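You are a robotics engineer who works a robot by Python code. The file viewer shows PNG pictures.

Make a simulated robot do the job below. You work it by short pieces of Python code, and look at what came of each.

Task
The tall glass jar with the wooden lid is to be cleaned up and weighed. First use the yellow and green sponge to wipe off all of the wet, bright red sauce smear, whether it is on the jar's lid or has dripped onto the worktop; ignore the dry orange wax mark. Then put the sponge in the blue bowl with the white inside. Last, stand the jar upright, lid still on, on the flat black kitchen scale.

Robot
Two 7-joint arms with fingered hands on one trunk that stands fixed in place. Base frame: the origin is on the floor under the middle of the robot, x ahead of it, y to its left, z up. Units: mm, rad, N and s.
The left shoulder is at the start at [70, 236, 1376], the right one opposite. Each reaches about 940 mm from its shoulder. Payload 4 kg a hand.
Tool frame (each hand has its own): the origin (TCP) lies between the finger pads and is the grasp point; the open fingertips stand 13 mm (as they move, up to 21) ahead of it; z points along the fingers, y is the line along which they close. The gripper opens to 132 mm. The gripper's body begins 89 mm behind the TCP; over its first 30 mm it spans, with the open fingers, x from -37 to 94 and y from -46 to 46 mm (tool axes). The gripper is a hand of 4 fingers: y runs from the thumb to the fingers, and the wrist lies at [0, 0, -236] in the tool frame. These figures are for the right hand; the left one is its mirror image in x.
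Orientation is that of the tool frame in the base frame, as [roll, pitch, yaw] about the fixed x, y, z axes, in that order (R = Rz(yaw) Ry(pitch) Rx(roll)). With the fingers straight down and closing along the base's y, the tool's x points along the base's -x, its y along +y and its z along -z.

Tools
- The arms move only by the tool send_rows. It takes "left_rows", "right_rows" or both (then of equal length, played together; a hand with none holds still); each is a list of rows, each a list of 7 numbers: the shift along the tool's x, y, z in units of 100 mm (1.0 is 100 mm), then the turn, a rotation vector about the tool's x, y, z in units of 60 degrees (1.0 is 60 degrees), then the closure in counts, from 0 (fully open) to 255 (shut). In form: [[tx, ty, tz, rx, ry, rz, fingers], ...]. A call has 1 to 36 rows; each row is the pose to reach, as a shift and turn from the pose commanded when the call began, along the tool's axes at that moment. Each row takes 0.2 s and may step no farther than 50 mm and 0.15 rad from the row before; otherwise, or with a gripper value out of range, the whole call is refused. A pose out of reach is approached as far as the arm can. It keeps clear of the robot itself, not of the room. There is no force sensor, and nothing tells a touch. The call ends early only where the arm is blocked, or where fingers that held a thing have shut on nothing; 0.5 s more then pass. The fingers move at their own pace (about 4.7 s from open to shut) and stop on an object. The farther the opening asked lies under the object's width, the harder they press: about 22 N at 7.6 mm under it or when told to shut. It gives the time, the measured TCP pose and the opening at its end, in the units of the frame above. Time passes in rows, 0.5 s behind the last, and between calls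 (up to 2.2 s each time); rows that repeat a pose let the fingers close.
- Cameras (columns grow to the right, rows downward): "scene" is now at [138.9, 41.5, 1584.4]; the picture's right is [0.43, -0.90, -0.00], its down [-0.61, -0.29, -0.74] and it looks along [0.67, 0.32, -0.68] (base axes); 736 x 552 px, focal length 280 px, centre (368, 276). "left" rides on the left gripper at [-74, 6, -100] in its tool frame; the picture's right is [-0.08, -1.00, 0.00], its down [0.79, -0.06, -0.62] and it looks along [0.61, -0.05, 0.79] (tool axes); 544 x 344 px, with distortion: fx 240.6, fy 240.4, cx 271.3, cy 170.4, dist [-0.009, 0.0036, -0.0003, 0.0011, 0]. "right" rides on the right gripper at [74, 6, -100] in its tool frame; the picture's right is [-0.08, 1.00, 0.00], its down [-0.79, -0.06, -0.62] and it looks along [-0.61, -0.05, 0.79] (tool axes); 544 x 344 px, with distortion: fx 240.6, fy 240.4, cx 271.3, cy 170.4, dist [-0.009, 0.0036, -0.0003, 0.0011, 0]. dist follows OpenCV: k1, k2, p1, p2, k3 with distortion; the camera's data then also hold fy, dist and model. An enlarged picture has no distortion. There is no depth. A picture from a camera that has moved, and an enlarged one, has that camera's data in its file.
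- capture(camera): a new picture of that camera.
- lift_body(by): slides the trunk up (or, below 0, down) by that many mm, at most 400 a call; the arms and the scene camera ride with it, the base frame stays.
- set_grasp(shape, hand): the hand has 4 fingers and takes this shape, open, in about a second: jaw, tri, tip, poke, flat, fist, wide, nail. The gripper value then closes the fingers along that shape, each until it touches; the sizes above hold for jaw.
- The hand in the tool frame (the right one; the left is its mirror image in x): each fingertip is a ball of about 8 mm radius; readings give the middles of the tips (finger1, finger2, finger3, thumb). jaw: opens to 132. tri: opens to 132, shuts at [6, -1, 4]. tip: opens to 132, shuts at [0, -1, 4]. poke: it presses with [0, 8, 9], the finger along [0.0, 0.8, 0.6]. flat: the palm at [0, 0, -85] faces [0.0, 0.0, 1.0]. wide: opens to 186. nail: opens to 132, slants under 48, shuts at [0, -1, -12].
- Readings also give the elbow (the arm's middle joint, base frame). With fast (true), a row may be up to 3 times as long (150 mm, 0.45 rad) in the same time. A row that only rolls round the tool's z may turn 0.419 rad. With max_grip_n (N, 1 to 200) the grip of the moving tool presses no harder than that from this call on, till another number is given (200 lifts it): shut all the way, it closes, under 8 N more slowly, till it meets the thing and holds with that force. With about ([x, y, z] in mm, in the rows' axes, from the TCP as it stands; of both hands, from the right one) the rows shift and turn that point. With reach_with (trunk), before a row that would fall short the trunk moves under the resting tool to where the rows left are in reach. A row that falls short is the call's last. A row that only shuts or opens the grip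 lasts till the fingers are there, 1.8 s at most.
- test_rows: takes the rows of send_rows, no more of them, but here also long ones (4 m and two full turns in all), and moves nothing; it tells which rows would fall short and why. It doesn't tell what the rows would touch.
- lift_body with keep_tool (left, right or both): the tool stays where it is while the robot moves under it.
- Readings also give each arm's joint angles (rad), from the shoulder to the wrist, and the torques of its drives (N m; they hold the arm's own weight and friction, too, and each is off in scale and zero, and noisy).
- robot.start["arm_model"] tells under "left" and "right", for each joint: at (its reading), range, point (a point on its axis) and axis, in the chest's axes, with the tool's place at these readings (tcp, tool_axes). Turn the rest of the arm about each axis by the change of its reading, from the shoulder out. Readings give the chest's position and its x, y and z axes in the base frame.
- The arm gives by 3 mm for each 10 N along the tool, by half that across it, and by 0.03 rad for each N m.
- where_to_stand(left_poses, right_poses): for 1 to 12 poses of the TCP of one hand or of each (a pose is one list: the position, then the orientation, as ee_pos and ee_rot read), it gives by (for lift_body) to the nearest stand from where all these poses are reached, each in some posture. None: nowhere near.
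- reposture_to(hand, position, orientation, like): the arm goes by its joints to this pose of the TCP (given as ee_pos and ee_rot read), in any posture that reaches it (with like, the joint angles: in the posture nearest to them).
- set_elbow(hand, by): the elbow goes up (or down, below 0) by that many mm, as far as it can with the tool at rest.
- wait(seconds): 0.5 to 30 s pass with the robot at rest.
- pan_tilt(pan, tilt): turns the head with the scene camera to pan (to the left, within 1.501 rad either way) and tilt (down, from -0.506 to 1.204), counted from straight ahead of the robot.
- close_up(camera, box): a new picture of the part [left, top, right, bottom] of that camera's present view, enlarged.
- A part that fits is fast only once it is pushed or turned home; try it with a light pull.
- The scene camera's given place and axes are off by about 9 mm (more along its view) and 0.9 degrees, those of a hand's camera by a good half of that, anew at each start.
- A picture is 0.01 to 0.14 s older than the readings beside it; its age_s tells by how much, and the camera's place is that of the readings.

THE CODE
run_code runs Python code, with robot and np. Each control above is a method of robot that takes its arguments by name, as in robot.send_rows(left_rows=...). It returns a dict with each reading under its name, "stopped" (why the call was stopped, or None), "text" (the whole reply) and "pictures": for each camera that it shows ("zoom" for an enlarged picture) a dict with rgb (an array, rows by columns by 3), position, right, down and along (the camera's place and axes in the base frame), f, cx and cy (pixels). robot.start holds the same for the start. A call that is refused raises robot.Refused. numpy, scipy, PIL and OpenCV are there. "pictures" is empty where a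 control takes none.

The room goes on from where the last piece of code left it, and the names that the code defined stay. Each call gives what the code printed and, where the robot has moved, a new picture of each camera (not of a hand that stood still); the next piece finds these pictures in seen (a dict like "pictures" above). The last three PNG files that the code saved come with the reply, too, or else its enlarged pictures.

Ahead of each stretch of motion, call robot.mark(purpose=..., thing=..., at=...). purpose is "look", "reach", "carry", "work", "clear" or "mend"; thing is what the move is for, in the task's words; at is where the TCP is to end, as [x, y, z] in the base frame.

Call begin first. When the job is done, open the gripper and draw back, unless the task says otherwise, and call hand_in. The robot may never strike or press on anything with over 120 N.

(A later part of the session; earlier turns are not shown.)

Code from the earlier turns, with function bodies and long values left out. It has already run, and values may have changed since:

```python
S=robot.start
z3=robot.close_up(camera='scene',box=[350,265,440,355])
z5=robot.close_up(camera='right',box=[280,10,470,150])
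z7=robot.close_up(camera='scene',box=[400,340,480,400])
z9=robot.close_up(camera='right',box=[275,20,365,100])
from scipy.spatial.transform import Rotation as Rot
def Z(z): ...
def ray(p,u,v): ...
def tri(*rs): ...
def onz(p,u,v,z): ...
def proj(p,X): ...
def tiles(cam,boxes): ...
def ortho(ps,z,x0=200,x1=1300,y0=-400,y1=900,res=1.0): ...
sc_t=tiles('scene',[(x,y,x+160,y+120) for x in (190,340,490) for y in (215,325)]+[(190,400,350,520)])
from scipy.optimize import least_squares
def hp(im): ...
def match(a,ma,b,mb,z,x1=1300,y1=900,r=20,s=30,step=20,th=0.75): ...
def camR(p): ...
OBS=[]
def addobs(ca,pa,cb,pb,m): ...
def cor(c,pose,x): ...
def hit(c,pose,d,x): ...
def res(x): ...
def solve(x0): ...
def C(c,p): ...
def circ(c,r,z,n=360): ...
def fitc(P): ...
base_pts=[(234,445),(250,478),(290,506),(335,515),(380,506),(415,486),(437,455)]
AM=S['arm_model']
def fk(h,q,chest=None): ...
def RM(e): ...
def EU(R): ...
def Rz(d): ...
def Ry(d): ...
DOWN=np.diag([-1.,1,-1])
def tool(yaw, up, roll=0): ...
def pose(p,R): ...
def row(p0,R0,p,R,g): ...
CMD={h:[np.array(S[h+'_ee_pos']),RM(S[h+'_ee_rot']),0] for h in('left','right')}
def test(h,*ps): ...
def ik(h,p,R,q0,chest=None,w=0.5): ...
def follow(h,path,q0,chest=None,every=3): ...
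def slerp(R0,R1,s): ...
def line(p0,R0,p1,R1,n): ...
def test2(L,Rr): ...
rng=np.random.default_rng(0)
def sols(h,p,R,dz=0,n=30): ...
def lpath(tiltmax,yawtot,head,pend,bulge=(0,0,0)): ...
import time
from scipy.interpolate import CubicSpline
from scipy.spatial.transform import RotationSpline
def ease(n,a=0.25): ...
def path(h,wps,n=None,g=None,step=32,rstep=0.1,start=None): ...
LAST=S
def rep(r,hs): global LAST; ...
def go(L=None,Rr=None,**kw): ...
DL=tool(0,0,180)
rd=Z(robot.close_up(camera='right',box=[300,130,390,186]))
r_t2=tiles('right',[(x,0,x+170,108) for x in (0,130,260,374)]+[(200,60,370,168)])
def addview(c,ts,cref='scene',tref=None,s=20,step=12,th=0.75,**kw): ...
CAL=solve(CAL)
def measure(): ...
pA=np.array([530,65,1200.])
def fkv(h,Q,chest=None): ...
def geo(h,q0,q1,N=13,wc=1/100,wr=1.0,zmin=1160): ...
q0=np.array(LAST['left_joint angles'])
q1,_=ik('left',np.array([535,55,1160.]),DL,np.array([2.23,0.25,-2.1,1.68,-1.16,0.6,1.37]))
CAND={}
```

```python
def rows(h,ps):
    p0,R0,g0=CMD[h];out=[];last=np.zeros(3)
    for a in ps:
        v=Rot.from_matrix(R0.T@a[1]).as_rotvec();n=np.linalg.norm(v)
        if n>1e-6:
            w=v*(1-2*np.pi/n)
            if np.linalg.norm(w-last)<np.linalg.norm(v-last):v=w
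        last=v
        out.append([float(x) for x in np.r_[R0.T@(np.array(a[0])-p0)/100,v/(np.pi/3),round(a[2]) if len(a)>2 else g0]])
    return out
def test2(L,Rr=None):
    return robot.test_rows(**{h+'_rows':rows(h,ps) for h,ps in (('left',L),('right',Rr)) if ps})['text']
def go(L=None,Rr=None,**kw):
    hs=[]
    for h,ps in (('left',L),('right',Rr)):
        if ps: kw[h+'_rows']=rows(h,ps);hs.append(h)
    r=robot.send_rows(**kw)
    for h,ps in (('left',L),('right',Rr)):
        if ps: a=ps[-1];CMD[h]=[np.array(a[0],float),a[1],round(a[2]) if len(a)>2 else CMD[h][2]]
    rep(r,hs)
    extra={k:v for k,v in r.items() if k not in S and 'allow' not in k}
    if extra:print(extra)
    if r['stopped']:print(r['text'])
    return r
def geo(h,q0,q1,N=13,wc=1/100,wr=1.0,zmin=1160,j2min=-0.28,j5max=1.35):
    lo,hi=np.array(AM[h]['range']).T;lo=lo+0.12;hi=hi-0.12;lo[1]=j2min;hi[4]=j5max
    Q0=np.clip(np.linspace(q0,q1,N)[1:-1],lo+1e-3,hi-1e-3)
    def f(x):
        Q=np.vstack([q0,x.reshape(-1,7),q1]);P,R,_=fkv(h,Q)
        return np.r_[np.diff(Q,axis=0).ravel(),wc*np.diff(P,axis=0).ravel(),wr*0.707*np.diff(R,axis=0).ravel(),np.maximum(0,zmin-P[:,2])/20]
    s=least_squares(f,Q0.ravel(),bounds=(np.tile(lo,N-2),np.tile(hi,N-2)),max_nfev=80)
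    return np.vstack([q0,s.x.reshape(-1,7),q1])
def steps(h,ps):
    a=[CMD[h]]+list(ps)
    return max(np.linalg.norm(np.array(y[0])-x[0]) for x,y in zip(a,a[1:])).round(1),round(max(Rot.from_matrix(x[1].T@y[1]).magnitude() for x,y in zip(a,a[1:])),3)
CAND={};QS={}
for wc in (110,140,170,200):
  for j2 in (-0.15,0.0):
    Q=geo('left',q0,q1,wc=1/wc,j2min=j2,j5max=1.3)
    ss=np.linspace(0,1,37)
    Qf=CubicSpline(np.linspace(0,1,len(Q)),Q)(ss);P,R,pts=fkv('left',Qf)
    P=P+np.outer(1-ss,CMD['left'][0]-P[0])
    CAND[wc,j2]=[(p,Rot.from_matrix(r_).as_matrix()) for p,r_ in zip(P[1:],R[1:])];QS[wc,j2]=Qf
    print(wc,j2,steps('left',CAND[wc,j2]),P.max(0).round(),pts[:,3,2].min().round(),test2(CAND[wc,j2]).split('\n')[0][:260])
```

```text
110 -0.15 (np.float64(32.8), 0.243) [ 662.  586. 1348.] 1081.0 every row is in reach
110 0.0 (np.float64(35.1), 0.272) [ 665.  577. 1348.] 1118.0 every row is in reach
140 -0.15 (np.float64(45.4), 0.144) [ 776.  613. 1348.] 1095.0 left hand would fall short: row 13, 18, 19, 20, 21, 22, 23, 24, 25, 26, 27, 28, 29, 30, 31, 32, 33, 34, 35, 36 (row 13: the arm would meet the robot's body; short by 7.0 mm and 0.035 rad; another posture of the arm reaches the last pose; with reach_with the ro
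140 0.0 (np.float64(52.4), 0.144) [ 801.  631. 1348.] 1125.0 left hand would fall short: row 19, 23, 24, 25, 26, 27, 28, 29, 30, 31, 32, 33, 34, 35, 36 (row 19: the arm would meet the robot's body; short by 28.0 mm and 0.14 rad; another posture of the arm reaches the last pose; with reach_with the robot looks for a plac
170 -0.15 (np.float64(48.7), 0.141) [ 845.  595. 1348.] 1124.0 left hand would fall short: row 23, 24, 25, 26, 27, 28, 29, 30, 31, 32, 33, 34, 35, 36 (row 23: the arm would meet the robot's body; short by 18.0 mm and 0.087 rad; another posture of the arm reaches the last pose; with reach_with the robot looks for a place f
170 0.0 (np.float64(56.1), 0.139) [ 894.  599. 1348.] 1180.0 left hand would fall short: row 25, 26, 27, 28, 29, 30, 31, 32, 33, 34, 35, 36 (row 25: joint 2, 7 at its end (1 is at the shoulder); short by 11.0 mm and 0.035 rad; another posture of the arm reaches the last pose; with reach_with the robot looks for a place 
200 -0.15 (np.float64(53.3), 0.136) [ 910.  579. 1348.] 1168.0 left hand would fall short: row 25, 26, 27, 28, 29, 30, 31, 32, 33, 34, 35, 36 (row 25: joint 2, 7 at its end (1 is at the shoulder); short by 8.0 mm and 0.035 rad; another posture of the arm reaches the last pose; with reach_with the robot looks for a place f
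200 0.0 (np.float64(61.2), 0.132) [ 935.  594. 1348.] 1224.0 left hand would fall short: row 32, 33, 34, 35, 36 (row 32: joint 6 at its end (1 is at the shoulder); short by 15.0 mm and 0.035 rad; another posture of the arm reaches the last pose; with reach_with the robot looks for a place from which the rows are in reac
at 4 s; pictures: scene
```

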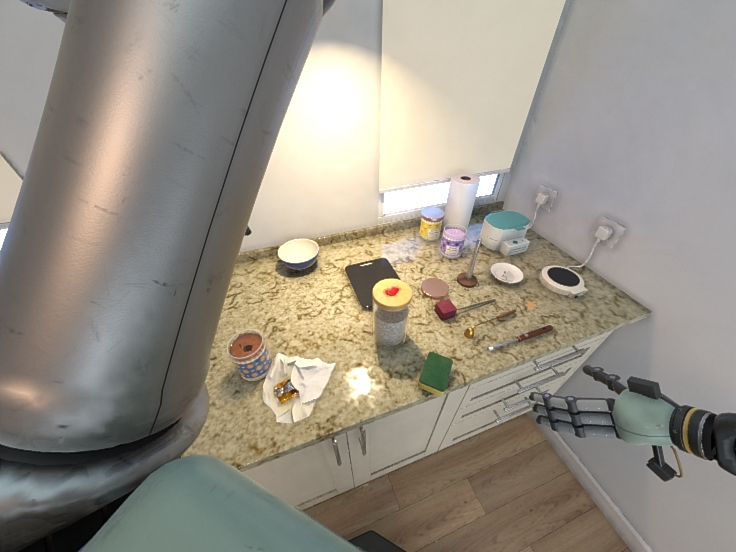

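```python
JAR=np.array([609,208.]);JT=1091.
def handpts(h):
    g=lambda a,b,n:np.linspace(a,b,n)
    A=np.array(np.meshgrid(g(-40,40,3),g(-85,82,7),g(-138,21,6))).reshape(3,-1).T
    B=np.array(np.meshgrid(g(-40,100,6),g(-46,46,3),g(-150,-89,3))).reshape(3,-1).T
    Cc=np.array(np.meshgrid(g(-55,55,3),g(-55,55,3),g(-300,-150,5))).reshape(3,-1).T
    P=np.vstack([A,B,Cc])
    return P*[-1,1,1] if h=='left' else P
def jarclear(h,ps):
    out=[]
    for a in ps:
        W=handpts(h)@a[1].T+a[0]
        out.append(np.hypot(np.maximum(0,np.linalg.norm(W[:,:2]-JAR,axis=1)-50),np.maximum(0,W[:,2]-JT-5)).min())
    return np.round(out)
def resample(P,R,n,step=45,rstep=0.145,a=0.06):
    d=np.maximum(np.linalg.norm(np.diff(P,axis=0),axis=1)/step,Rot.from_matrix(R[:-1].transpose(0,2,1)@R[1:]).magnitude()/rstep)
    T=np.r_[0,np.cumsum(d)];cs=CubicSpline(T,P);rs=RotationSpline(T,Rot.from_matrix(R))
    return [(cs(s*T[-1]),rs(s*T[-1]).as_matrix()) for s in ease(n,a)],T[-1]
pA=np.array([535,55,1170.])
q1,_=ik('left',pA,DL,np.array([2.23,0.25,-2.1,1.68,-1.16,0.6,1.37]))
CAND={}
for wc in (105,115,125):
  for j2 in (-0.15,-0.05):
    Q=geo('left',q0,q1,wc=1/wc,j2min=j2,j5max=1.3,wr=1.15)
    ss=np.linspace(0,1,121)
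    P,R,pts=fkv('left',CubicSpline(np.linspace(0,1,len(Q)),Q)(ss))
    P=P+np.outer(1-ss,CMD['left'][0]-P[0])+np.outer(ss,pA-P[-1]);P[:,2]+=55*np.sin(np.pi*ss**2)
    R=Rot.from_matrix(R).as_matrix();R[0]=CMD['left'][1];R[-1]=DL
    ps,T=resample(P,R,36);CAND[wc,j2]=ps
    print(wc,j2,round(T,1),steps('left',ps),P.max(0).round(),jarclear('left',ps).min(),test2(ps).split('\n')[0][:200])
```

```text
105 -0.15 31.8 (np.float64(42.2), 0.136) [ 704.  616. 1348.] 35.0 left hand would fall short: row 12, 14, 15, 16, 17, 18, 19, 20, 21, 22, 23, 24, 25, 26, 27, 28, 29, 30, 31, 32, 33, 34, 35, 36 (row 12: the arm would meet the robot's body; short by 8.0 mm and 0.035 r
105 -0.05 48.3 (np.float64(48.5), 0.207) [ 689.  582. 1348.] 29.0 every row is in reach
115 -0.15 31.6 (np.float64(42.0), 0.135) [ 726.  615. 1348.] 35.0 left hand would fall short: row 13, 15, 16, 17, 18, 19, 20, 21, 22, 23, 24, 25, 26, 27, 28, 29, 30, 31, 32, 33, 34, 35, 36 (row 13: the arm would meet the robot's body; short by 20.0 mm and 0.122 rad;
115 -0.05 31.8 (np.float64(42.3), 0.136) [ 741.  625. 1348.] 32.0 left hand would fall short: row 15, 17, 18, 19, 20, 21, 22, 23, 24, 25, 26, 27, 28, 29, 30, 31, 32, 33, 34, 35, 36 (row 15: the arm would meet the robot's body; short by 24.0 mm and 0.14 rad; another 
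125 -0.15 31.4 (np.float64(41.7), 0.134) [ 749.  612. 1348.] 34.0 left hand would fall short: row 13, 16, 17, 18, 19, 20, 21, 22, 23, 24, 25, 26, 27, 28, 29, 30, 31, 32, 33, 34, 35, 36 (row 13: the arm would meet the robot's body; short by 9.0 mm and 0.052 rad; anot
125 -0.05 31.5 (np.float64(41.9), 0.135) [ 765.  624. 1348.] 35.0 left hand would fall short: row 16, 19, 20, 21, 22, 23, 24, 25, 26, 27, 28, 29, 30, 31, 32, 33, 34, 35, 36 (row 16: the arm would meet the robot's body; short by 23.0 mm and 0.14 rad; another posture
at 4 s; pictures: scene
```

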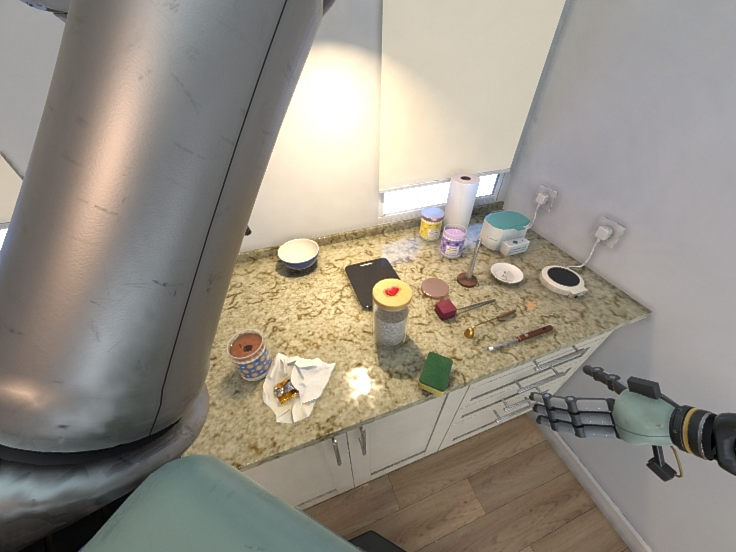

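```python
Q=geo('left',q0,q1,wc=1/105,j2min=-0.05,j5max=1.3,wr=1.15)
P0,R0_,pts=fkv('left',CubicSpline(np.linspace(0,1,len(Q)),Q)(ss))
zz=R0_[:,:,2];sw=np.cross([0,0,-1],zz);ang=np.arccos(np.clip(-zz[:,2],-1,1));sw=sw/np.linalg.norm(sw,axis=1,keepdims=True)*ang[:,None]
tw=np.unwrap((Rot.from_rotvec(sw).inv()*Rot.from_matrix(R0_@DOWN.T)).as_rotvec()[:,2])
print(np.c_[P0,np.degrees(np.arctan2(zz[:,1],zz[:,0])),np.degrees(ang),np.degrees(tw)][::10].round())
CAND={}
for k1,k2,dx in [(0.85,0.6,20),(0.7,0.6,30),(0.7,0.45,30),(0.55,0.5,40),(0.85,0.4,0),(1,0.4,0),(0.7,0.6,0),(0.7,0.6,70)]:
    kk=k1+(k2-k1)*np.clip((ss-0.25)/0.4,0,1)**1
    R=(Rot.from_rotvec(sw*kk[:,None])*Rot.from_rotvec(np.outer(tw,[0,0,1]))).as_matrix()@DOWN;R[0]=CMD['left'][1];R[-1]=DL
    P=P0+np.outer(1-ss,CMD['left'][0]-P0[0])+np.outer(ss,pA-P0[-1]);P[:,2]+=60*np.sin(np.pi*ss**3);P[:,0]+=dx*np.sin(np.pi*ss)
    ps,T=resample(P,R,36);CAND[k1,k2,dx]=ps
    print(k1,k2,dx,round(T,1),steps('left',ps),jarclear('left',ps).min(),test2(ps).split('\n')[0][:230])
```

```text
[[ 389.  476. 1351.  -79.    0.    0.]
 [ 466.  536. 1325.  143.   19.    7.]
 [ 537.  570. 1303.  128.   47.   12.]
 [ 598.  582. 1282.  115.   82.   13.]
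 [ 640.  557. 1262.  100.  121.    8.]
 [ 665.  502. 1243.   73.  148.  -21.]
 [ 680.  441. 1229.    1.  155. -138.]
 [ 687.  376. 1216.  -43.  132. -199.]
 [ 680.  308. 1205.  -59.  104. -205.]
 [ 657.  241. 1194.  -68.   81. -198.]
 [ 625.  174. 1185.  -76.   58. -191.]
 [ 584.  112. 1177.  -86.   30. -185.]
 [ 535.   55. 1170.  103.    0. -180.]]
0.85 0.6 20 44.0 (np.float64(54.2), 0.188) 0.0 left hand would fall short: row 13 (row 13: the arm would meet the robot's body; short by 11.0 mm and 0.087 rad; another posture of the arm reaches the last pose; with reach_with the robot looks for a place from which the rows are
0.7 0.6 30 43.1 (np.float64(57.2), 0.185) 42.0 left hand would fall short: row 14, 15, 16, 17, 18 (row 14: joint 2, 3 at its end (1 is at the shoulder); short by 4.0 mm and 0.035 rad; another posture of the arm reaches the last pose; with reach_with the robot looks for a place
0.7 0.45 30 42.3 (np.float64(56.2), 0.181) 59.0 left hand would fall short: row 13, 14, 15, 16, 17, 18, 19, 20, 21, 22, 23, 24, 25, 26, 27, 28, 29, 30, 31, 32, 33, 34, 35, 36 (row 13: the arm would meet the robot's body; short by 7.0 mm and 0.087 rad; another posture of the arm
0.55 0.5 40 41.7 (np.float64(55.4), 0.179) 59.0 left hand would fall short: row 11 (row 11: the arm would meet the robot's body; short by 6.0 mm and 0.052 rad; another posture of the arm reaches the last pose; with reach_with the robot looks for a place from which the rows are 
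0.85 0.4 0 43.2 (np.float64(57.3), 0.185) 57.0 left hand would fall short: row 14, 15, 16, 17, 18, 19, 20, 21, 22, 23, 24 (row 14: joint 2, 3 at its end (1 is at the shoulder); short by 9.0 mm and 0.087 rad; another posture of the arm reaches the last pose; with reach_with the
1 0.4 0 44.5 (np.float64(59.0), 0.191) 0.0 left hand would fall short: row 14 (row 14: the arm would meet the robot's body; short by 25.0 mm and 0.192 rad; another posture of the arm reaches the last pose; with reach_with the robot looks for a place from which the rows are
0.7 0.6 0 43.0 (np.float64(55.7), 0.184) 45.0 left hand would fall short: row 13, 14, 15, 16, 17, 18, 19, 20, 21 (row 13: joint 2, 3 at its end (1 is at the shoulder); short by 3.0 mm and 0.035 rad; another posture of the arm reaches the last pose; with reach_with the robot l
0.7 0.6 70 43.4 (np.float64(57.6), 0.186) 34.0 every row is in reach
at 4 s; pictures: scene
```

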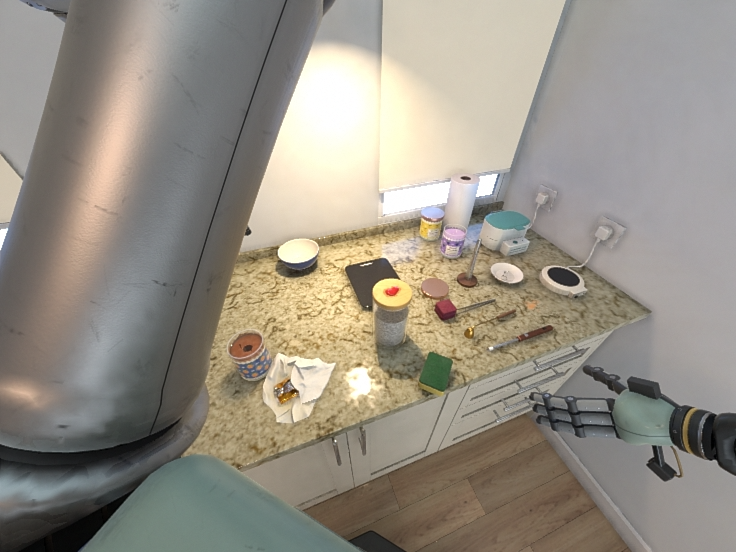

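```python
from scipy.interpolate import PchipInterpolator
def fam(x):
    h1,u1,h2,u2,h3,u3,t1,t2,t3,bx,by,bz=x
    sv=lambda h,u:np.radians(u)*np.array([np.sin(np.radians(h)),-np.cos(np.radians(h)),0])
    K=[0,0.28,0.52,0.76,1]
    swv=CubicSpline(K,[np.zeros(3),sv(h1,u1),sv(h2,u2),sv(h3,u3),np.zeros(3)],bc_type='natural')(ss)
    t=PchipInterpolator(K,np.radians([0,t1,t2,t3,-180]))(ss)
    R=(Rot.from_rotvec(swv)*Rot.from_rotvec(np.outer(t,[0,0,1]))).as_matrix()@DOWN;R[0]=CMD['left'][1];R[-1]=DL
    P=CubicSpline(K,[CMD['left'][0],[590+bx*0.8,520+by,1290+bz],[690+bx,400+by*0.8,1255+bz],[650+bx*0.6,215+by*0.3,1240],pA],bc_type='natural')(ss)
    return resample(P,R,36)
lo_=np.array([50,35,-20,45,-70,25,-50,-125,-180,-20,-40,-50]);hi_=np.array([110,75,40,90,-20,55,0,-50,-130,100,60,20])
good=[];t0=time.time();nt=0
while time.time()-t0<100:
    x=rng.uniform(lo_,hi_);ps,T=fam(x)
    if T>34.5 or jarclear('left',ps).min()<45:continue
    nt+=1;tx=test2(ps).split('\n')[0]
    if tx.startswith('every'):good.append(x);print(x.round(),round(T,1),steps('left',ps),jarclear('left',ps).min())
print(nt)
```

```text
80
at 4 s; pictures: scene
```

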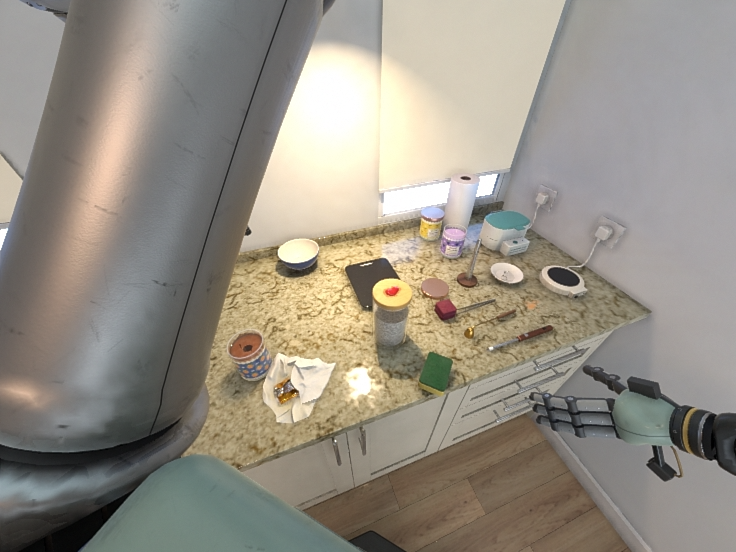

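```python
from scipy.optimize import minimize
def segstats(qa,qb):
    P,R,pts=fkv('left',np.linspace(qa,qb,21));u=P[-1]-P[0];L=np.linalg.norm(u);u=u/L
    t=np.clip((P-P[0])@u,0,L);dev=np.linalg.norm(P-P[0]-np.outer(t,u),axis=1).max()
    return dev,min(P[0,2],P[-1,2])-P[:,2].min(),np.linalg.norm(np.diff(P,axis=0),axis=1).sum(),Rot.from_matrix(R[:-1].transpose(0,2,1)@R[1:]).magnitude().sum(),P,R,pts
def cost(q):
    dev,sink,L,A,P,R,pts=segstats(q0,q)
    A2=Rot.from_matrix(R[-1].T@DL).magnitude()
    return L+np.linalg.norm(P[-1]-pA)+200*(A+A2)+20*max(0,dev-170)+20*max(0,sink-20)+20*max(0,1260-P[-1,2])
MID={}
for j3 in (-0.4,-0.8,-1.2):
    b=[(0,2.5),(0.2,1.5),(-2.2,j3),(0.8,2.3),(-1.3,1.3),(-1.8,1.8),(-2.5,2.5)]
    s=minimize(cost,[0.9,0.6,j3,1.5,0,-0.5,0],bounds=b,method='Powell',options={'maxfev':3000})
    dev,sink,L,A,P,R,pts=segstats(q0,s.x);MID[j3]=s.x
    print(j3,s.x.round(2),round(s.fun),round(dev),round(sink),round(L),round(A,2),P[-1].round(),R[-1][:,2].round(2),'elbow',pts[-1,3].round(),Rot.from_matrix(R[-1].T@DL).magnitude())
    print(P[::4].round().tolist())
    follow('left',line(P[-1],Rot.from_matrix(R[-1]).as_matrix(),pA,DL,12),s.x)
```

```text
-0.4 [ 1.8   0.68 -0.4   0.8   1.3  -1.02  1.2 ] 2501 170 0 746 2.45 [ 512.  812. 1660.] [ 0.19  0.96 -0.22] elbow [ 334.  444. 1467.] 1.8145472064189023
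[[389.0, 476.0, 1351.0], [379.0, 651.0, 1442.0], [339.0, 765.0, 1580.0], [349.0, 796.0, 1710.0], [432.0, 792.0, 1749.0], [512.0, 812.0, 1660.0]]
0 [ 514.  749. 1620.] [ 2.07  1.01 -1.55  1.08  1.23 -1.91  1.91] 0.0 elbow [ 254.  514. 1477.]
3 [ 520.  560. 1497.] [ 1.93  0.29 -1.42  0.03  1.33 -2.01  2.09] 97.6 elbow [ 387.  306. 1502.]
6 [ 525.  370. 1374.] [ 1.77  0.06 -0.98  0.03  0.95 -2.01  3.  ] 182.3 elbow [ 407.  231. 1463.]
9 [ 531.  181. 1252.] [ 1.57 -0.19 -0.59  0.03  1.47 -2.01  3.  ] 206.7 elbow [ 407.  153. 1402.]
11 [ 535.   55. 1170.] [ 1.49 -0.27 -0.26  0.03  1.47 -2.01  3.  ] 223.5 elbow [ 403.  136. 1381.]
-0.8 [ 2.29  0.2  -0.8   2.3   1.3   1.24 -2.5 ] 3020 213 0 752 1.79 [ -74.  235. 1525.] [-0.54  0.46 -0.7 ] elbow [ 315.  283. 1619.] 1.6622779078397287
[[389.0, 476.0, 1351.0], [232.0, 559.0, 1417.0], [74.0, 546.0, 1479.0], [-39.0, 458.0, 1522.0], [-85.0, 340.0, 1538.0], [-74.0, 235.0, 1525.0]]
0 [ -23.  220. 1496.] [ 2.15  0.27 -0.89  2.36  1.3   1.43 -2.42] 0.0 elbow [ 343.  306. 1581.]
3 [ 129.  175. 1407.] [ 1.96  0.58 -1.28  2.39  1.25  2.01 -2.45] 0.0 elbow [ 350.  400. 1503.]
6 [ 281.  130. 1318.] [ 2.54  0.38 -2.36  1.88  1.47  2.01 -2.97] 93.5 elbow [ 274.  344. 1637.]
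9 [ 434.   85. 1229.] [ 2.14  0.03 -2.55  1.13  1.47  2.01 -2.94] 127.8 elbow [ 377.  230. 1541.]
11 [ 535.   55. 1170.] [ 1.77 -0.11 -2.57  0.48  1.47  2.01 -2.88] 117.3 elbow [ 411.  180. 1418.]
-1.2 [ 2.24  0.2  -1.2   2.3   1.3   1.4  -2.5 ] 4090 263 0 846 2.12 [ -22.  156. 1501.] [-0.65  0.47 -0.6 ] elbow [ 334.  276. 1600.] 1.481604673289002
[[389.0, 476.0, 1351.0], [207.0, 562.0, 1434.0], [35.0, 518.0, 1509.0], [-63.0, 391.0, 1551.0], [-72.0, 250.0, 1546.0], [-22.0, 156.0, 1501.0]]
0 [  24.  147. 1474.] [ 2.17  0.29 -1.3   2.31  1.29  1.56 -2.47] 0.0 elbow [ 346.  306. 1577.]
3 [ 163.  122. 1391.] [ 2.15  0.45 -1.66  2.22  1.47  2.01 -2.35] 8.2 elbow [ 344.  359. 1552.]
6 [ 303.   97. 1308.] [ 2.41  0.26 -2.33  1.75  1.47  2.01 -2.82] 82.1 elbow [ 313.  303. 1617.]
9 [ 442.   72. 1225.] [ 2.1  -0.   -2.55  1.08  1.47  2.01 -2.88] 117.6 elbow [ 382.  217. 1531.]
11 [ 535.   55. 1170.] [ 1.77 -0.11 -2.57  0.48  1.47  2.01 -2.88] 117.3 elbow [ 411.  180. 1418.]
at 4 s; pictures: none, as the robot has not moved
```

```python
def arc(k1,k2,dx,n=36,lift=75):
    kk=k1+(k2-k1)*np.clip((ss-0.25)/0.4,0,1)
    R=(Rot.from_rotvec(sw*kk[:,None])*Rot.from_rotvec(np.outer(tw,[0,0,1]))).as_matrix()@DOWN;R[0]=CMD['left'][1];R[-1]=DL
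    P=P0+np.outer(1-ss,CMD['left'][0]-P0[0])+np.outer(ss,pA-P0[-1]);P[:,2]+=lift*np.sin(np.pi*ss**3);P[:,0]+=dx*np.sin(np.pi*ss)
    return resample(P,R,n)
for k1,k2 in [(0.45,0.45),(0.55,0.5),(0.55,0.6),(0.62,0.55),(0.7,0.6)]:
    for dx in (50,80,110):
        ps,T=arc(k1,k2,dx)
        print(k1,k2,dx,round(T,1),jarclear('left',ps).min(),test2(ps).split('\n')[0][:150])
```

```text
0.45 0.45 50 41.4 59.0 left hand would fall short: row 12, 28, 29, 30, 31, 32, 33, 34, 35, 36 (row 12: the arm would meet the robot's body; short by 13.0 mm and 0.175 rad; a
0.45 0.45 80 41.9 59.0 left hand would fall short: row 13, 29, 30, 31, 32, 33, 34, 35, 36 (row 13: the arm would meet the robot's body; short by 10.0 mm and 0.175 rad; anoth
0.45 0.45 110 42.6 59.0 left hand would fall short: row 7, 8, 9, 20, 21, 22, 23, 24, 25, 26, 27, 28, 29, 30, 31, 32, 33, 34, 35, 36 (row 7: the arm is stretched; short by 6.0
0.55 0.5 50 41.9 59.0 left hand would fall short: row 12 (row 12: the arm would meet the robot's body; short by 17.0 mm and 0.175 rad; another posture of the arm reaches th
0.55 0.5 80 42.3 59.0 every row is in reach
0.55 0.5 110 42.9 59.0 left hand would fall short: row 8, 9, 10, 29, 30, 31, 32, 33, 34, 35, 36 (row 8: the arm is stretched; short by 24.0 mm and 0.14 rad; another posture 
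0.55 0.6 50 42.6 59.0 left hand would fall short: row 12, 13, 14, 15, 16, 17, 18, 19, 20, 21, 22, 23, 24, 25, 26, 27, 28, 29, 30, 31, 32, 33, 34, 35, 36 (row 12: the arm wo
0.55 0.6 80 42.9 59.0 every row is in reach
0.55 0.6 110 43.2 59.0 left hand would fall short: row 8, 9, 10, 29, 30, 31, 32, 33, 34, 35, 36 (row 8: the arm is stretched; short by 23.0 mm and 0.14 rad; another posture 
0.62 0.55 50 42.5 59.0 left hand would fall short: row 13, 14, 15, 16, 17, 18, 19, 20, 21, 22, 23, 24, 25, 26, 27, 28, 29, 30, 31, 32, 33, 34, 35, 36 (row 13: the arm would 
0.62 0.55 80 42.8 59.0 every row is in reach
0.62 0.55 110 43.2 59.0 left hand would fall short: row 8, 9, 10, 29, 30, 31, 32, 33, 34, 35, 36 (row 8: the arm is stretched; short by 15.0 mm and 0.087 rad; another posture
0.7 0.6 50 43.3 43.0 every row is in reach
0.7 0.6 80 43.5 38.0 every row is in reach
0.7 0.6 110 43.7 39.0 left hand would fall short: row 8, 9, 10, 11, 14, 15, 16, 17, 18, 19, 20, 21, 22, 23, 24, 25, 26, 27, 28, 29, 30, 31, 32, 33, 34, 35, 36 (row 8: the a
at 4 s; pictures: scene
```

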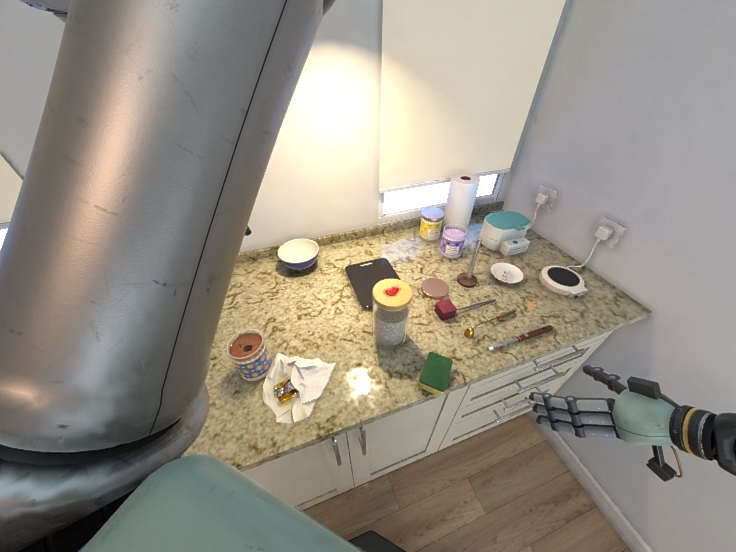

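```python
ARC,T=arc(0.62,0.55,78,n=46)
print(steps('left',ARC),max(((handpts('left')@a[1].T+a[0])@[0.724,0.69,0]).max() for a in ARC))
for i,a in enumerate(ARC[::3]):print(i*3,a[0].round(),a[1][:,2].round(2),'cam side',(-a[1][:,0]).round(2))
tx=test2(ARC[:30]).split('\n')[0];print(tx)
if tx.startswith('every'):
    robot.mark(purpose='reach',thing='yellow and green sponge',at=[537,53,942])
    r=go(ARC[:30])
```

```text
(np.float64(44.5), 0.143) 964.2863767367744
0 [ 399.  482. 1346.] [-0.01  0.   -1.  ] cam side [ 1.    0.01 -0.01]
3 [ 490.  536. 1322.] [-0.16  0.12 -0.98] cam side [ 0.98  0.13 -0.15]
6 [ 599.  575. 1297.] [-0.32  0.45 -0.83] cam side [ 0.94  0.27 -0.21]
9 [ 670.  581. 1280.] [-0.32  0.77 -0.56] cam side [ 0.95  0.29 -0.14]
12 [ 717.  551. 1265.] [-0.12  0.96 -0.24] cam side [ 0.99  0.12 -0.02]
15 [ 741.  507. 1259.] [ 0.25  0.97 -0.06] cam side [ 0.97 -0.25 -0.04]
18 [ 750.  482. 1259.] [0.59 0.81 0.  ] cam side [ 0.79 -0.57 -0.23]
21 [ 755.  466. 1258.] [0.84 0.55 0.02] cam side [ 0.49 -0.74 -0.45]
24 [ 759.  451. 1257.] [0.98 0.22 0.01] cam side [ 0.17 -0.74 -0.66]
27 [ 762.  434. 1255.] [ 0.99 -0.13 -0.04] cam side [-0.11 -0.58 -0.81]
30 [ 764.  408. 1256.] [ 0.87 -0.47 -0.14] cam side [-0.32 -0.32 -0.89]
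33 [ 763.  355. 1261.] [ 0.61 -0.71 -0.36] cam side [-0.53 -0.03 -0.84]
36 [ 734.  276. 1266.] [ 0.34 -0.69 -0.63] cam side [-0.81  0.13 -0.58]
39 [ 668.  178. 1258.] [ 0.13 -0.52 -0.85] cam side [-0.97  0.12 -0.23]
42 [ 582.   93. 1210.] [ 0.01 -0.18 -0.98] cam side [-1.    0.06 -0.02]
45 [ 535.   55. 1170.] [ 0. -0. -1.] cam side [-1. -0.  0.]
every row is in reach
t 10.7 stopped None chest [5.1, -1.4, 1374.4]
left [744.7, 492.7, 1260.4] err [-18.781  74.254   5.226] rot err [-0.95  -0.471  1.452] w 131.8
  q [1.806, -0.415, 2.487, 1.297, -0.819, 0.195, -2.098] tau [23.33, -0.85, -7.92, -3.69, -2.02, -0.28, 0.02] elbow [393.9, 114.8, 1427.9]
  tips [[-22.7, 74.2, 5.5], [0.1, 73.6, 4.8], [23.1, 74.4, 4.4], [-0.3, -75.6, 3.7]]
{'left hand out of reach, approached as far as the arm can': "row 18 (row 18: the arm would meet the robot's body; short by 6.0 mm and 0.087 rad)"}
at 11 s; pictures: scene, left
```

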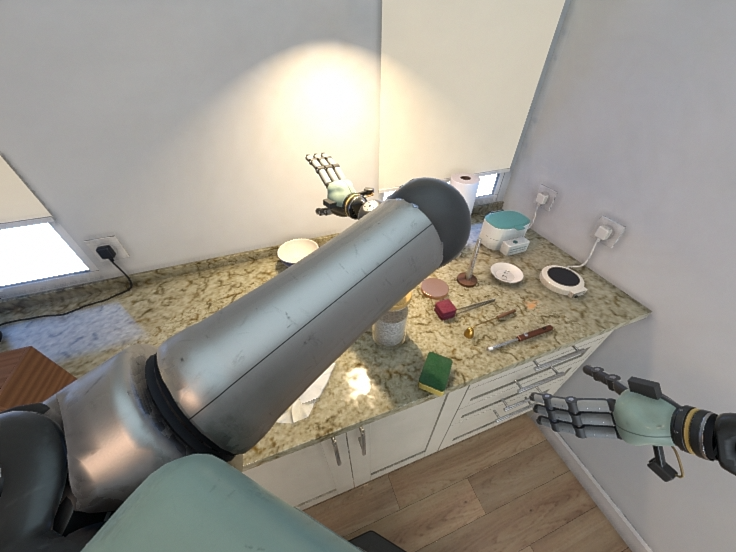

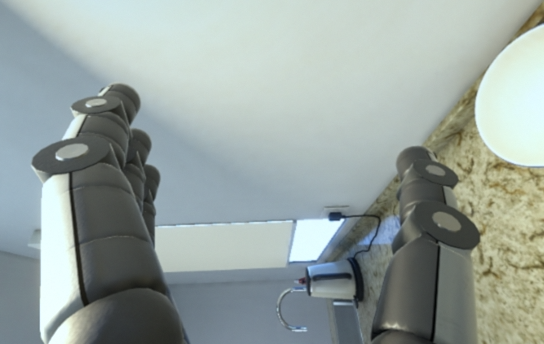

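```python
CMD['left']=[np.array(LAST['left_ee_pos']),RM(LAST['left_ee_rot']),0]
qn=np.array(LAST['left_joint angles'])
sols('left',CMD['left'][0],CMD['left'][1],n=50)
for i in (24,29,33):
    for g in ([0.7,0.1,0.2,1.4,0,-0.8,-1.],[0.9,0.6,-0.6,1.4,-0.5,-0.6,0],[1.4,0.9,-1.5,1.4,-0.5,-0.3,0.6]):
        q,e=ik('left',ARC[i][0],ARC[i][1],np.array(g))
        dev,sink,L,A,P,R,pts=segstats(qn,q)
        print(i,q.round(2),round(e,1),'dev',round(dev),'sink',round(sink),round(L),round(A,2),pts[-1,3].round())
print(segstats(qn,q1)[:4])
print(test2(path('left',[ARC[24],ARC[30],ARC[36],ARC[40],ARC[45]],n=30)).split('\n')[0])
```

```text
left [ 744.7  492.7 1260.4] 0
   [ 1.45  0.55 -2.01  1.03  1.47 -1.79  0.47] [ 377.  392. 1326.] 0.0
   [ 1.48  0.63 -1.98  1.17  1.14 -1.78  0.77] [ 365.  416. 1337.] 0.23
   [ 1.48  0.73 -1.83  1.31  0.52 -1.75  1.27] [ 347.  444. 1342.] 0.26
   [ 1.44  0.75 -1.67  1.35  0.04 -1.74  1.63] [ 341.  451. 1338.] 0.26
   [ 1.4   0.74 -1.51  1.33 -0.42 -1.75  1.97] [ 343.  447. 1331.] 0.26
   [ 1.37  0.62 -1.31  1.15 -1.19 -1.78  2.59] [ 365.  413. 1324.] 0.23
   [ 0.9   0.16 -0.43  1.04  1.43 -0.5  -0.32] [ 356.  277. 1183.] 0.03
   [ 0.86  0.02 -0.15  1.1   1.3  -0.25 -0.45] [ 353.  237. 1173.] 0.16
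   [ 0.86 -0.19  0.22  1.19  1.07  0.03 -0.65] [ 349.  177. 1177.] 0.21
   [ 0.92 -0.35  0.53  1.26  0.83  0.21 -0.85] [ 349.  131. 1197.] 0.05
   [ 1.79 -0.4   2.5   1.25 -0.84  0.21 -2.12] [ 394.  117. 1424.] 0.0
24 [ 0.46  0.04  0.45  1.74 -0.24 -0.62 -0.74] 0.0 dev 226 sink 0 551 1.34 [ 248.  263. 1078.]
24 [ 0.39  0.8  -0.27  1.74  0.17 -0.6   0.04] 0.0 dev 455 sink 0 1149 1.81 [ 192.  479. 1159.]
24 [ 1.2   1.2  -1.51  1.73  0.43 -0.71  0.62] 0.0 dev 724 sink 0 1876 2.77 [ 214.  548. 1322.]
29 [ 0.6   0.48  0.43  1.39 -1.08 -0.3  -0.52] 0.0 dev 322 sink 0 819 2.5 [ 264.  408. 1144.]
29 [ 0.55  1.01 -0.29  1.5  -0.46  0.07 -0.  ] 0.0 dev 521 sink 0 1355 2.99 [ 195.  526. 1230.]
29 [ 1.27  1.28 -1.46  1.52  0.07  0.14  0.41] 0.0 dev 764 sink 0 1990 3.7 [ 195.  559. 1341.]
33 [ 1.16  0.69 -0.13  0.75 -1.47 -0.03 -0.68] 0.0 dev 485 sink 0 1213 3.57 [ 330.  453. 1296.]
33 [ 1.22  0.88 -0.67  0.94 -1.17  0.39 -0.42] 0.0 dev 596 sink 0 1511 3.95 [ 300.  490. 1317.]
33 [ 1.58  1.06 -1.56  1.15 -0.51  0.7   0.11] 0.0 dev 792 sink 0 2025 4.47 [ 267.  523. 1379.]
(np.float64(916.1930114803332), np.float64(0.0), np.float64(2522.5640618741922), np.float64(6.6735366560202385))
left hand would fall short: row 5, 6, 7, 8, 9, 10, 11, 12, 13, 14, 15, 16, 17, 18, 19, 20, 21, 22, 23, 24, 25, 26, 27, 28, 29, 30 (row 5: the arm would meet the robot's body; short by 4.0 mm and 0.087 rad; another posture of the arm reaches the last pose; with reach_with the robot looks for a place from which the rows are in reach)
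at 11 s; pictures: scene
```

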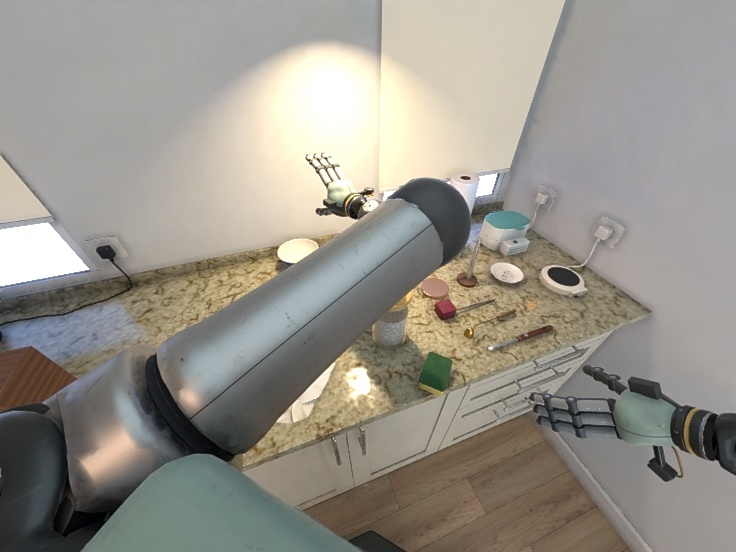

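```python
def wallmax(P,R): return max(((handpts('left')@r_.T+p)@[0.724,0.69,0]).max() for p,r_ in zip(P,R))
def cost(q):
    dev,sink,L,A,P,R,pts=segstats(qn,q)
    A2=Rot.from_matrix(R[-1].T@DL).magnitude()
    return L+np.linalg.norm(P[-1]-pA)+100*(A+A2)+60*np.linalg.norm(q-q1)+0.5*(max(0,dev-175)**2+max(0,sink-20)**2+max(0,1250-P[-1,2])**2+max(0,wallmax(P[::2],R[::2])-1030)**2+max(0,1240-pts[-1,5,2])**2)
MID={}
for j3 in (0.3,0,-0.3,-0.6):
    b=[(0,2.5),(0.0,1.5),(-2.2,j3),(0.8,2.3),(-1.3,1.3),(-1.85,1.8),(-2.5,2.5)]
    s=minimize(cost,[0.5,0.1,j3,1.7,0,-0.8,-0.8],bounds=b,method='L-BFGS-B',options={'maxfun':2500})
    dev,sink,L,A,P,R,pts=segstats(qn,s.x);MID[j3]=s.x
    print(j3,s.x.round(2),round(s.fun),round(dev),round(sink),round(L),round(A,2),P[-1].round(),R[-1][:,2].round(2),'elbow',pts[-1,3].round(),'wrist',pts[-1,5].round(),Rot.from_matrix(R[-1].T@DL).magnitude(),wallmax(P,R),jarclear('left',list(zip(P,R))).min())
    print(P[::4].round().tolist())
    follow('left',line(P[-1],Rot.from_matrix(R[-1]).as_matrix(),pA,DL,12),s.x)
```

```text
0.3 [ 1.    0.    0.3   1.44  1.28 -1.85 -2.11] 1398 123 0 398 1.8 [ 750.  331. 1250.] [ 0.73 -0.31 -0.61] elbow [ 377.  245. 1213.] wrist [ 578.  404. 1394.] 1.2534090595425467 1030.077786343243 106.0
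[[738.0, 496.0, 1263.0], [791.0, 575.0, 1278.0], [806.0, 596.0, 1284.0], [796.0, 560.0, 1285.0], [776.0, 467.0, 1279.0], [750.0, 331.0, 1250.0]]
0 [ 732.  308. 1243.] [ 0.93  0.06  0.15  1.51  1.23 -1.96 -2.  ] 0.0 elbow [ 365.  263. 1194.]
3 [ 678.  239. 1223.] [ 0.82 -0.22  0.38  1.75  0.   -2.01 -1.22] 10.5 elbow [ 338.  171. 1164.]
6 [ 625.  170. 1203.] [ 0.65 -0.22  0.11  1.82 -0.   -2.01 -1.22] 61.9 elbow [ 300.  165. 1125.]
9 [ 571.  101. 1183.] [ 0.53 -0.19 -0.16  1.84  0.   -2.01 -1.21] 108.6 elbow [ 268.  165. 1098.]
11 [ 535.   55. 1170.] [ 0.49 -0.18 -0.33  1.81  0.   -2.01 -1.2 ] 137.7 elbow [ 255.  164. 1090.]
0 [ 0.91  0.    0.    1.55  1.3  -1.85 -1.84] 1456 142 0 538 1.81 [ 743.  249. 1249.] [ 0.7  -0.27 -0.66] elbow [ 364.  236. 1189.] wrist [ 576.  311. 1405.] 1.2227785337970944 1030.4527292170524 84.0
[[738.0, 496.0, 1263.0], [781.0, 590.0, 1296.0], [791.0, 613.0, 1324.0], [788.0, 558.0, 1340.0], [779.0, 429.0, 1322.0], [743.0, 249.0, 1249.0]]
0 [ 725.  233. 1243.] [ 0.89  0.07 -0.11  1.59  1.25 -1.95 -1.76] 0.0 elbow [ 358.  256. 1182.]
3 [ 674.  184. 1223.] [ 0.77 -0.23  0.21  1.78  0.   -2.01 -1.07] 8.7 elbow [ 328.  163. 1154.]
6 [ 622.  136. 1203.] [ 0.65 -0.22  0.02  1.81 -0.   -2.01 -1.12] 60.9 elbow [ 298.  160. 1124.]
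9 [ 570.   87. 1183.] [ 0.54 -0.2  -0.19  1.82 -0.   -2.01 -1.17] 108.4 elbow [ 270.  162. 1101.]
11 [ 535.   55. 1170.] [ 0.49 -0.18 -0.33  1.81 -0.   -2.01 -1.2 ] 137.7 elbow [ 255.  164. 1090.]
-0.3 [ 0.8   0.   -0.3   1.13  1.3  -0.27 -0.92] 1659 191 0 489 0.71 [ 763.  424. 1247.] [0.52 0.85 0.04] elbow [ 339.  227. 1156.] wrist [ 640.  222. 1239.] 2.328000490843202 1039.2485416115162 63.0
[[738.0, 496.0, 1263.0], [758.0, 611.0, 1312.0], [775.0, 649.0, 1365.0], [793.0, 614.0, 1384.0], [799.0, 528.0, 1345.0], [763.0, 424.0, 1247.0]]
0 [ 744.  393. 1241.] [ 0.7   0.02 -0.34  1.39  1.31 -0.43 -1.17] 0.0 elbow [ 315.  232. 1129.]
3 [ 687.  301. 1222.] [ 0.6  -0.22 -0.22  1.83  1.47 -0.73 -2.09] 0.0 elbow [ 286.  154. 1116.]
6 [ 630.  209. 1202.] [ 0.48 -0.4  -0.14  1.95  1.47 -0.9  -2.59] 86.3 elbow [ 245.   96. 1109.]
9 [ 573.  117. 1183.] [ 0.35 -0.4  -0.25  1.89  1.47 -1.13 -2.73] 192.8 elbow [ 206.   93. 1089.]
11 [ 535.   55. 1170.] [ 0.49 -0.18 -0.33  1.81  0.   -2.01 -1.2 ] 137.7 elbow [ 255.  164. 1090.]
-0.6 [ 0.73  0.   -0.6   1.93  1.3  -1.85 -1.47] 2825 218 0 970 2.04 [ 639.   27. 1230.] [ 0.67 -0.37 -0.64] elbow [ 320.  218. 1134.] wrist [ 480.  115. 1382.] 1.0542081796966711 1015.4280894994436 101.0
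[[738.0, 496.0, 1263.0], [745.0, 626.0, 1333.0], [737.0, 641.0, 1421.0], [750.0, 518.0, 1474.0], [752.0, 284.0, 1416.0], [639.0, 27.0, 1230.0]]
0 [ 630.   29. 1225.] [ 0.76  0.04 -0.62  1.93  1.25 -1.94 -1.43] 0.0 elbow [ 327.  233. 1141.]
3 [ 604.   36. 1210.] [ 0.57 -0.34 -0.13  1.96  0.   -2.01 -0.95] 8.6 elbow [ 272.  118. 1118.]
6 [ 578.   43. 1195.] [ 0.53 -0.29 -0.19  1.91 -0.   -2.01 -1.04] 59.4 elbow [ 264.  132. 1106.]
9 [ 552.   50. 1180.] [ 0.5  -0.22 -0.27  1.85 -0.   -2.01 -1.14] 107.4 elbow [ 258.  150. 1096.]
11 [ 535.   55. 1170.] [ 0.49 -0.18 -0.33  1.81  0.   -2.01 -1.2 ] 137.7 elbow [ 255.  164. 1090.]
at 11 s; pictures: none, as the robot has not moved
```

```python
HP=handpts('left')[::3]
def clr(P,R):
    W=np.einsum('nij,kj->nki',R,HP)+P[:,None]
    return (W@[0.724,0.69,0]).max(),np.hypot(np.maximum(0,np.linalg.norm(W[...,:2]-JAR,axis=2)-50),np.maximum(0,W[...,2]-JT-5)).min()
def cost2(x,show=False):
    qs=[qn,x[:7],x[7:]];c=0
    for a,b in zip(qs,qs[1:]):
        dev,sink,L,A,P,R,pts=segstats(a,b);w,j=clr(P,R)
        c+=L+100*A+0.3*(max(0,dev-170)**2+max(0,sink-20)**2+max(0,1260-P[-1,2])**2+max(0,w-1040)**2+max(0,1260-pts[-1,5,2])**2)
        if show:print(b.round(2),'dev',round(dev),round(sink),round(L),round(A,2),P[-1].round(),R[-1][:,2].round(2),'elbow',pts[-1,3].round(),'wall',round(w),'jar',round(j),'j5 z',pts[:,4,2].min().round())
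    dev,sink,L,A,P,R,pts=segstats(qs[2],q1)
    if show:print(' rest',round(dev),round(L),round(A,2))
    return c+L+100*A
b=[(0,2.5),(-0.1,1.5),(-1.0,1.0),(0.5,2.3),(-1.3,1.3),(-1.85,1.8),(-2.5,2.5)]+[(0,2.5),(0.2,1.5),(-2.3,-1.7),(0.5,2.3),(-1.2,1.2),(-1.85,1.8),(-2.5,2.5)]
SOL=[]
for x0 in ([0.9,0.1,0.3,1.3,0.5,-1,-1.2,1.7,0.7,-1.8,1.4,-0.6,-0.3,0.7],[1.1,0.2,0.3,0.8,0,-0.8,-1,1.7,0.5,-1.8,1.1,-0.7,-0.1,0.9]):
    s=minimize(cost2,x0,bounds=b,method='L-BFGS-B',options={'maxfun':4000});print(round(s.fun));cost2(s.x,True);SOL.append(s.x)
```

```text
1681
[ 1.11  0.14  0.33  1.25  1.3  -1.85 -2.07] dev 144 0 358 1.78 [ 755.  410. 1260.] [ 0.71 -0.25 -0.66] elbow [ 389.  293. 1249.] wall 991 jar 119 j5 z 1264.0
[ 1.56  0.2  -1.7   1.16 -1.2  -1.85  1.49] dev 53 0 312 1.95 [ 790.  193. 1331.] [0.74 0.6  0.31] elbow [ 416.  274. 1368.] wall 863 jar 101 j5 z 1335.0
 rest 114 433 2.05
1681
[ 1.11  0.14  0.33  1.25  1.3  -1.85 -2.07] dev 144 0 358 1.78 [ 755.  410. 1260.] [ 0.71 -0.25 -0.66] elbow [ 389.  293. 1249.] wall 991 jar 119 j5 z 1264.0
[ 1.56  0.2  -1.7   1.16 -1.2  -1.85  1.49] dev 53 0 312 1.95 [ 790.  193. 1331.] [0.74 0.6  0.31] elbow [ 416.  274. 1368.] wall 863 jar 101 j5 z 1335.0
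 rest 114 433 2.05
at 11 s; pictures: none, as the robot has not moved
```

```python
def cost1(x,qf,show=False):
    qs=[qn,x,qf];c=0
    for a,b in zip(qs,qs[1:]):
        dev,sink,L,A,P,R,pts=segstats(a,b);w,j=clr(P,R)
        c+=L+100*A+0.3*(max(0,dev-175)**2+max(0,sink-20)**2+max(0,w-1040)**2+max(0,1250-pts[:,4:6,2].min())**2)+max(0,65-j)**2
        if show:print(b.round(2),'dev',round(dev),round(sink),round(L),round(A,2),P[-1].round(),R[-1][:,2].round(2),'elbow',pts[-1,3].round(),'wall',round(w),'jar',round(j),'j5 z',pts[:,4,2].min().round());print(P[::4].round().tolist())
    return c
SOL1=[]
for zf in (1200,1260):
  for g in ([2.23,0.25,-2.1,1.68,-1.16,0.6,1.37],[2.08,0.3,-1.9,1.63,-1.36,0.48,1.3]):
    qf,e=ik('left',np.array([537,55,zf]),DL,np.array(g))
    s=minimize(cost1,SOL[0][:7],args=(qf,),bounds=[(0,2.5),(-0.1,1.5),(-1.5,1.0),(0.5,2.3),(-1.35,1.35),(-1.9,1.8),(-2.7,2.5)],method='L-BFGS-B',options={'maxfun':2000});print(zf,round(e,1),round(s.fun));cost1(s.x,qf,True);SOL1.append((s.x,qf,zf))
```

```text
1200 0.0 2731
[ 0.45  0.38  0.19  1.76 -1.35 -1.9   0.14] dev 201 0 638 3.09 [ 592.  497. 1093.] [ 0.37  0.66 -0.66] elbow [ 235.  370. 1101.] wall 953 jar 93 j5 z 1226.0
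[[738.0, 496.0, 1263.0], [701.0, 623.0, 1366.0], [707.0, 612.0, 1416.0], [725.0, 545.0, 1345.0], [686.0, 507.0, 1204.0], [592.0, 497.0, 1093.0]]
[ 2.22  0.21 -2.1   1.62 -1.16  0.62  1.37] dev 199 0 971 2.63 [ 537.   55. 1200.] [-0.  0. -1.] elbow [ 354.  280. 1573.] wall 776 jar 63 j5 z 1256.0
[[592.0, 497.0, 1093.0], [732.0, 224.0, 1202.0], [701.0, -16.0, 1270.0], [608.0, -123.0, 1242.0], [553.0, -78.0, 1188.0], [537.0, 55.0, 1200.0]]
1200 0.0 2337
[ 0.45  0.28  0.2   1.86 -1.35 -1.9   0.33] dev 191 0 624 2.92 [ 603.  444. 1108.] [ 0.47  0.59 -0.66] elbow [ 240.  337. 1090.] wall 944 jar 64 j5 z 1225.0
[[738.0, 496.0, 1263.0], [702.0, 615.0, 1363.0], [707.0, 598.0, 1414.0], [724.0, 524.0, 1351.0], [690.0, 471.0, 1218.0], [603.0, 444.0, 1108.0]]
[ 2.09  0.25 -1.9   1.58 -1.38  0.5   1.29] dev 186 0 868 2.53 [ 537.   55. 1200.] [ 0.  0. -1.] elbow [ 373.  293. 1538.] wall 750 jar 64 j5 z 1264.0
[[603.0, 444.0, 1108.0], [720.0, 192.0, 1218.0], [686.0, -21.0, 1272.0], [606.0, -108.0, 1239.0], [556.0, -62.0, 1190.0], [537.0, 55.0, 1200.0]]
1260 0.0 2634
[ 0.46  0.36  0.2   1.75 -1.35 -1.9   0.08] dev 197 0 637 3.1 [ 598.  492. 1092.] [ 0.37  0.64 -0.67] elbow [ 241.  364. 1101.] wall 953 jar 89 j5 z 1227.0
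[[738.0, 496.0, 1263.0], [704.0, 620.0, 1367.0], [711.0, 606.0, 1417.0], [729.0, 539.0, 1346.0], [691.0, 500.0, 1204.0], [598.0, 492.0, 1092.0]]
[ 2.32  0.18 -2.09  1.56 -1.23  0.74  1.3 ] dev 196 0 975 2.7 [ 537.   55. 1260.] [ 0.  0. -1.] elbow [ 333.  273. 1602.] wall 773 jar 65 j5 z 1257.0
[[598.0, 492.0, 1092.0], [739.0, 213.0, 1217.0], [702.0, -28.0, 1293.0], [607.0, -126.0, 1269.0], [556.0, -73.0, 1227.0], [537.0, 55.0, 1260.0]]
1260 0.0 2262
[ 0.5   0.24  0.19  1.81 -1.35 -1.9   0.69] dev 189 0 639 2.94 [ 622.  425. 1109.] [ 0.48  0.55 -0.69] elbow [ 257.  323. 1096.] wall 947 jar 65 j5 z 1231.0
[[738.0, 496.0, 1263.0], [709.0, 607.0, 1371.0], [719.0, 582.0, 1425.0], [739.0, 502.0, 1360.0], [707.0, 448.0, 1223.0], [622.0, 425.0, 1109.0]]
[ 2.19  0.23 -1.89  1.5  -1.46  0.61  1.21] dev 186 0 858 2.61 [ 537.   55. 1260.] [ 0.  0. -1.] elbow [ 356.  284. 1569.] wall 767 jar 65 j5 z 1268.0
[[622.0, 425.0, 1109.0], [733.0, 172.0, 1238.0], [691.0, -35.0, 1298.0], [609.0, -110.0, 1269.0], [561.0, -56.0, 1232.0], [537.0, 55.0, 1260.0]]
at 11 s; pictures: none, as the robot has not moved
```

```python
def repost(h,q):
    P,R,_=fk(h,q);R=Rot.from_matrix(R).as_matrix()
    r=robot.reposture_to(hand=h,position=P.tolist(),orientation=EU(R).tolist(),like=[float(v) for v in q])
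    CMD[h]=[P,R,CMD[h][2]];rep(r,[h]);return r
robot.mark(purpose='reach',thing='yellow and green sponge',at=[537,53,942])
try:
    r=repost('left',SOL[0][:7])
    if not r['stopped'] and np.abs(np.array(r['left_joint angles'])-SOL[0][:7]).max()<0.3:
        r=repost('left',SOL[0][7:])
except robot.Refused as e: print('refused',e)
```

```text
t 16.3 stopped None chest [4.2, -1.4, 1375.7]
left [754.5, 410.4, 1259.6] err [-0.065 -0.064 -0.361] rot err [ 0.001 -0.004  0.002] w 131.8
  q [1.084, 0.14, 0.323, 1.295, 1.264, -1.871, -2.021] tau [21.56, 1.93, -2.23, 5.86, -0.53, -0.12, 0.08] elbow [386.6, 293.6, 1243.7]
  tips [[-22.7, 74.2, 5.5], [0.1, 73.6, 4.8], [23.1, 74.4, 4.4], [-0.3, -75.6, 3.7]]
refused it found no way there; nothing moved
at 16 s; pictures: scene, left
```

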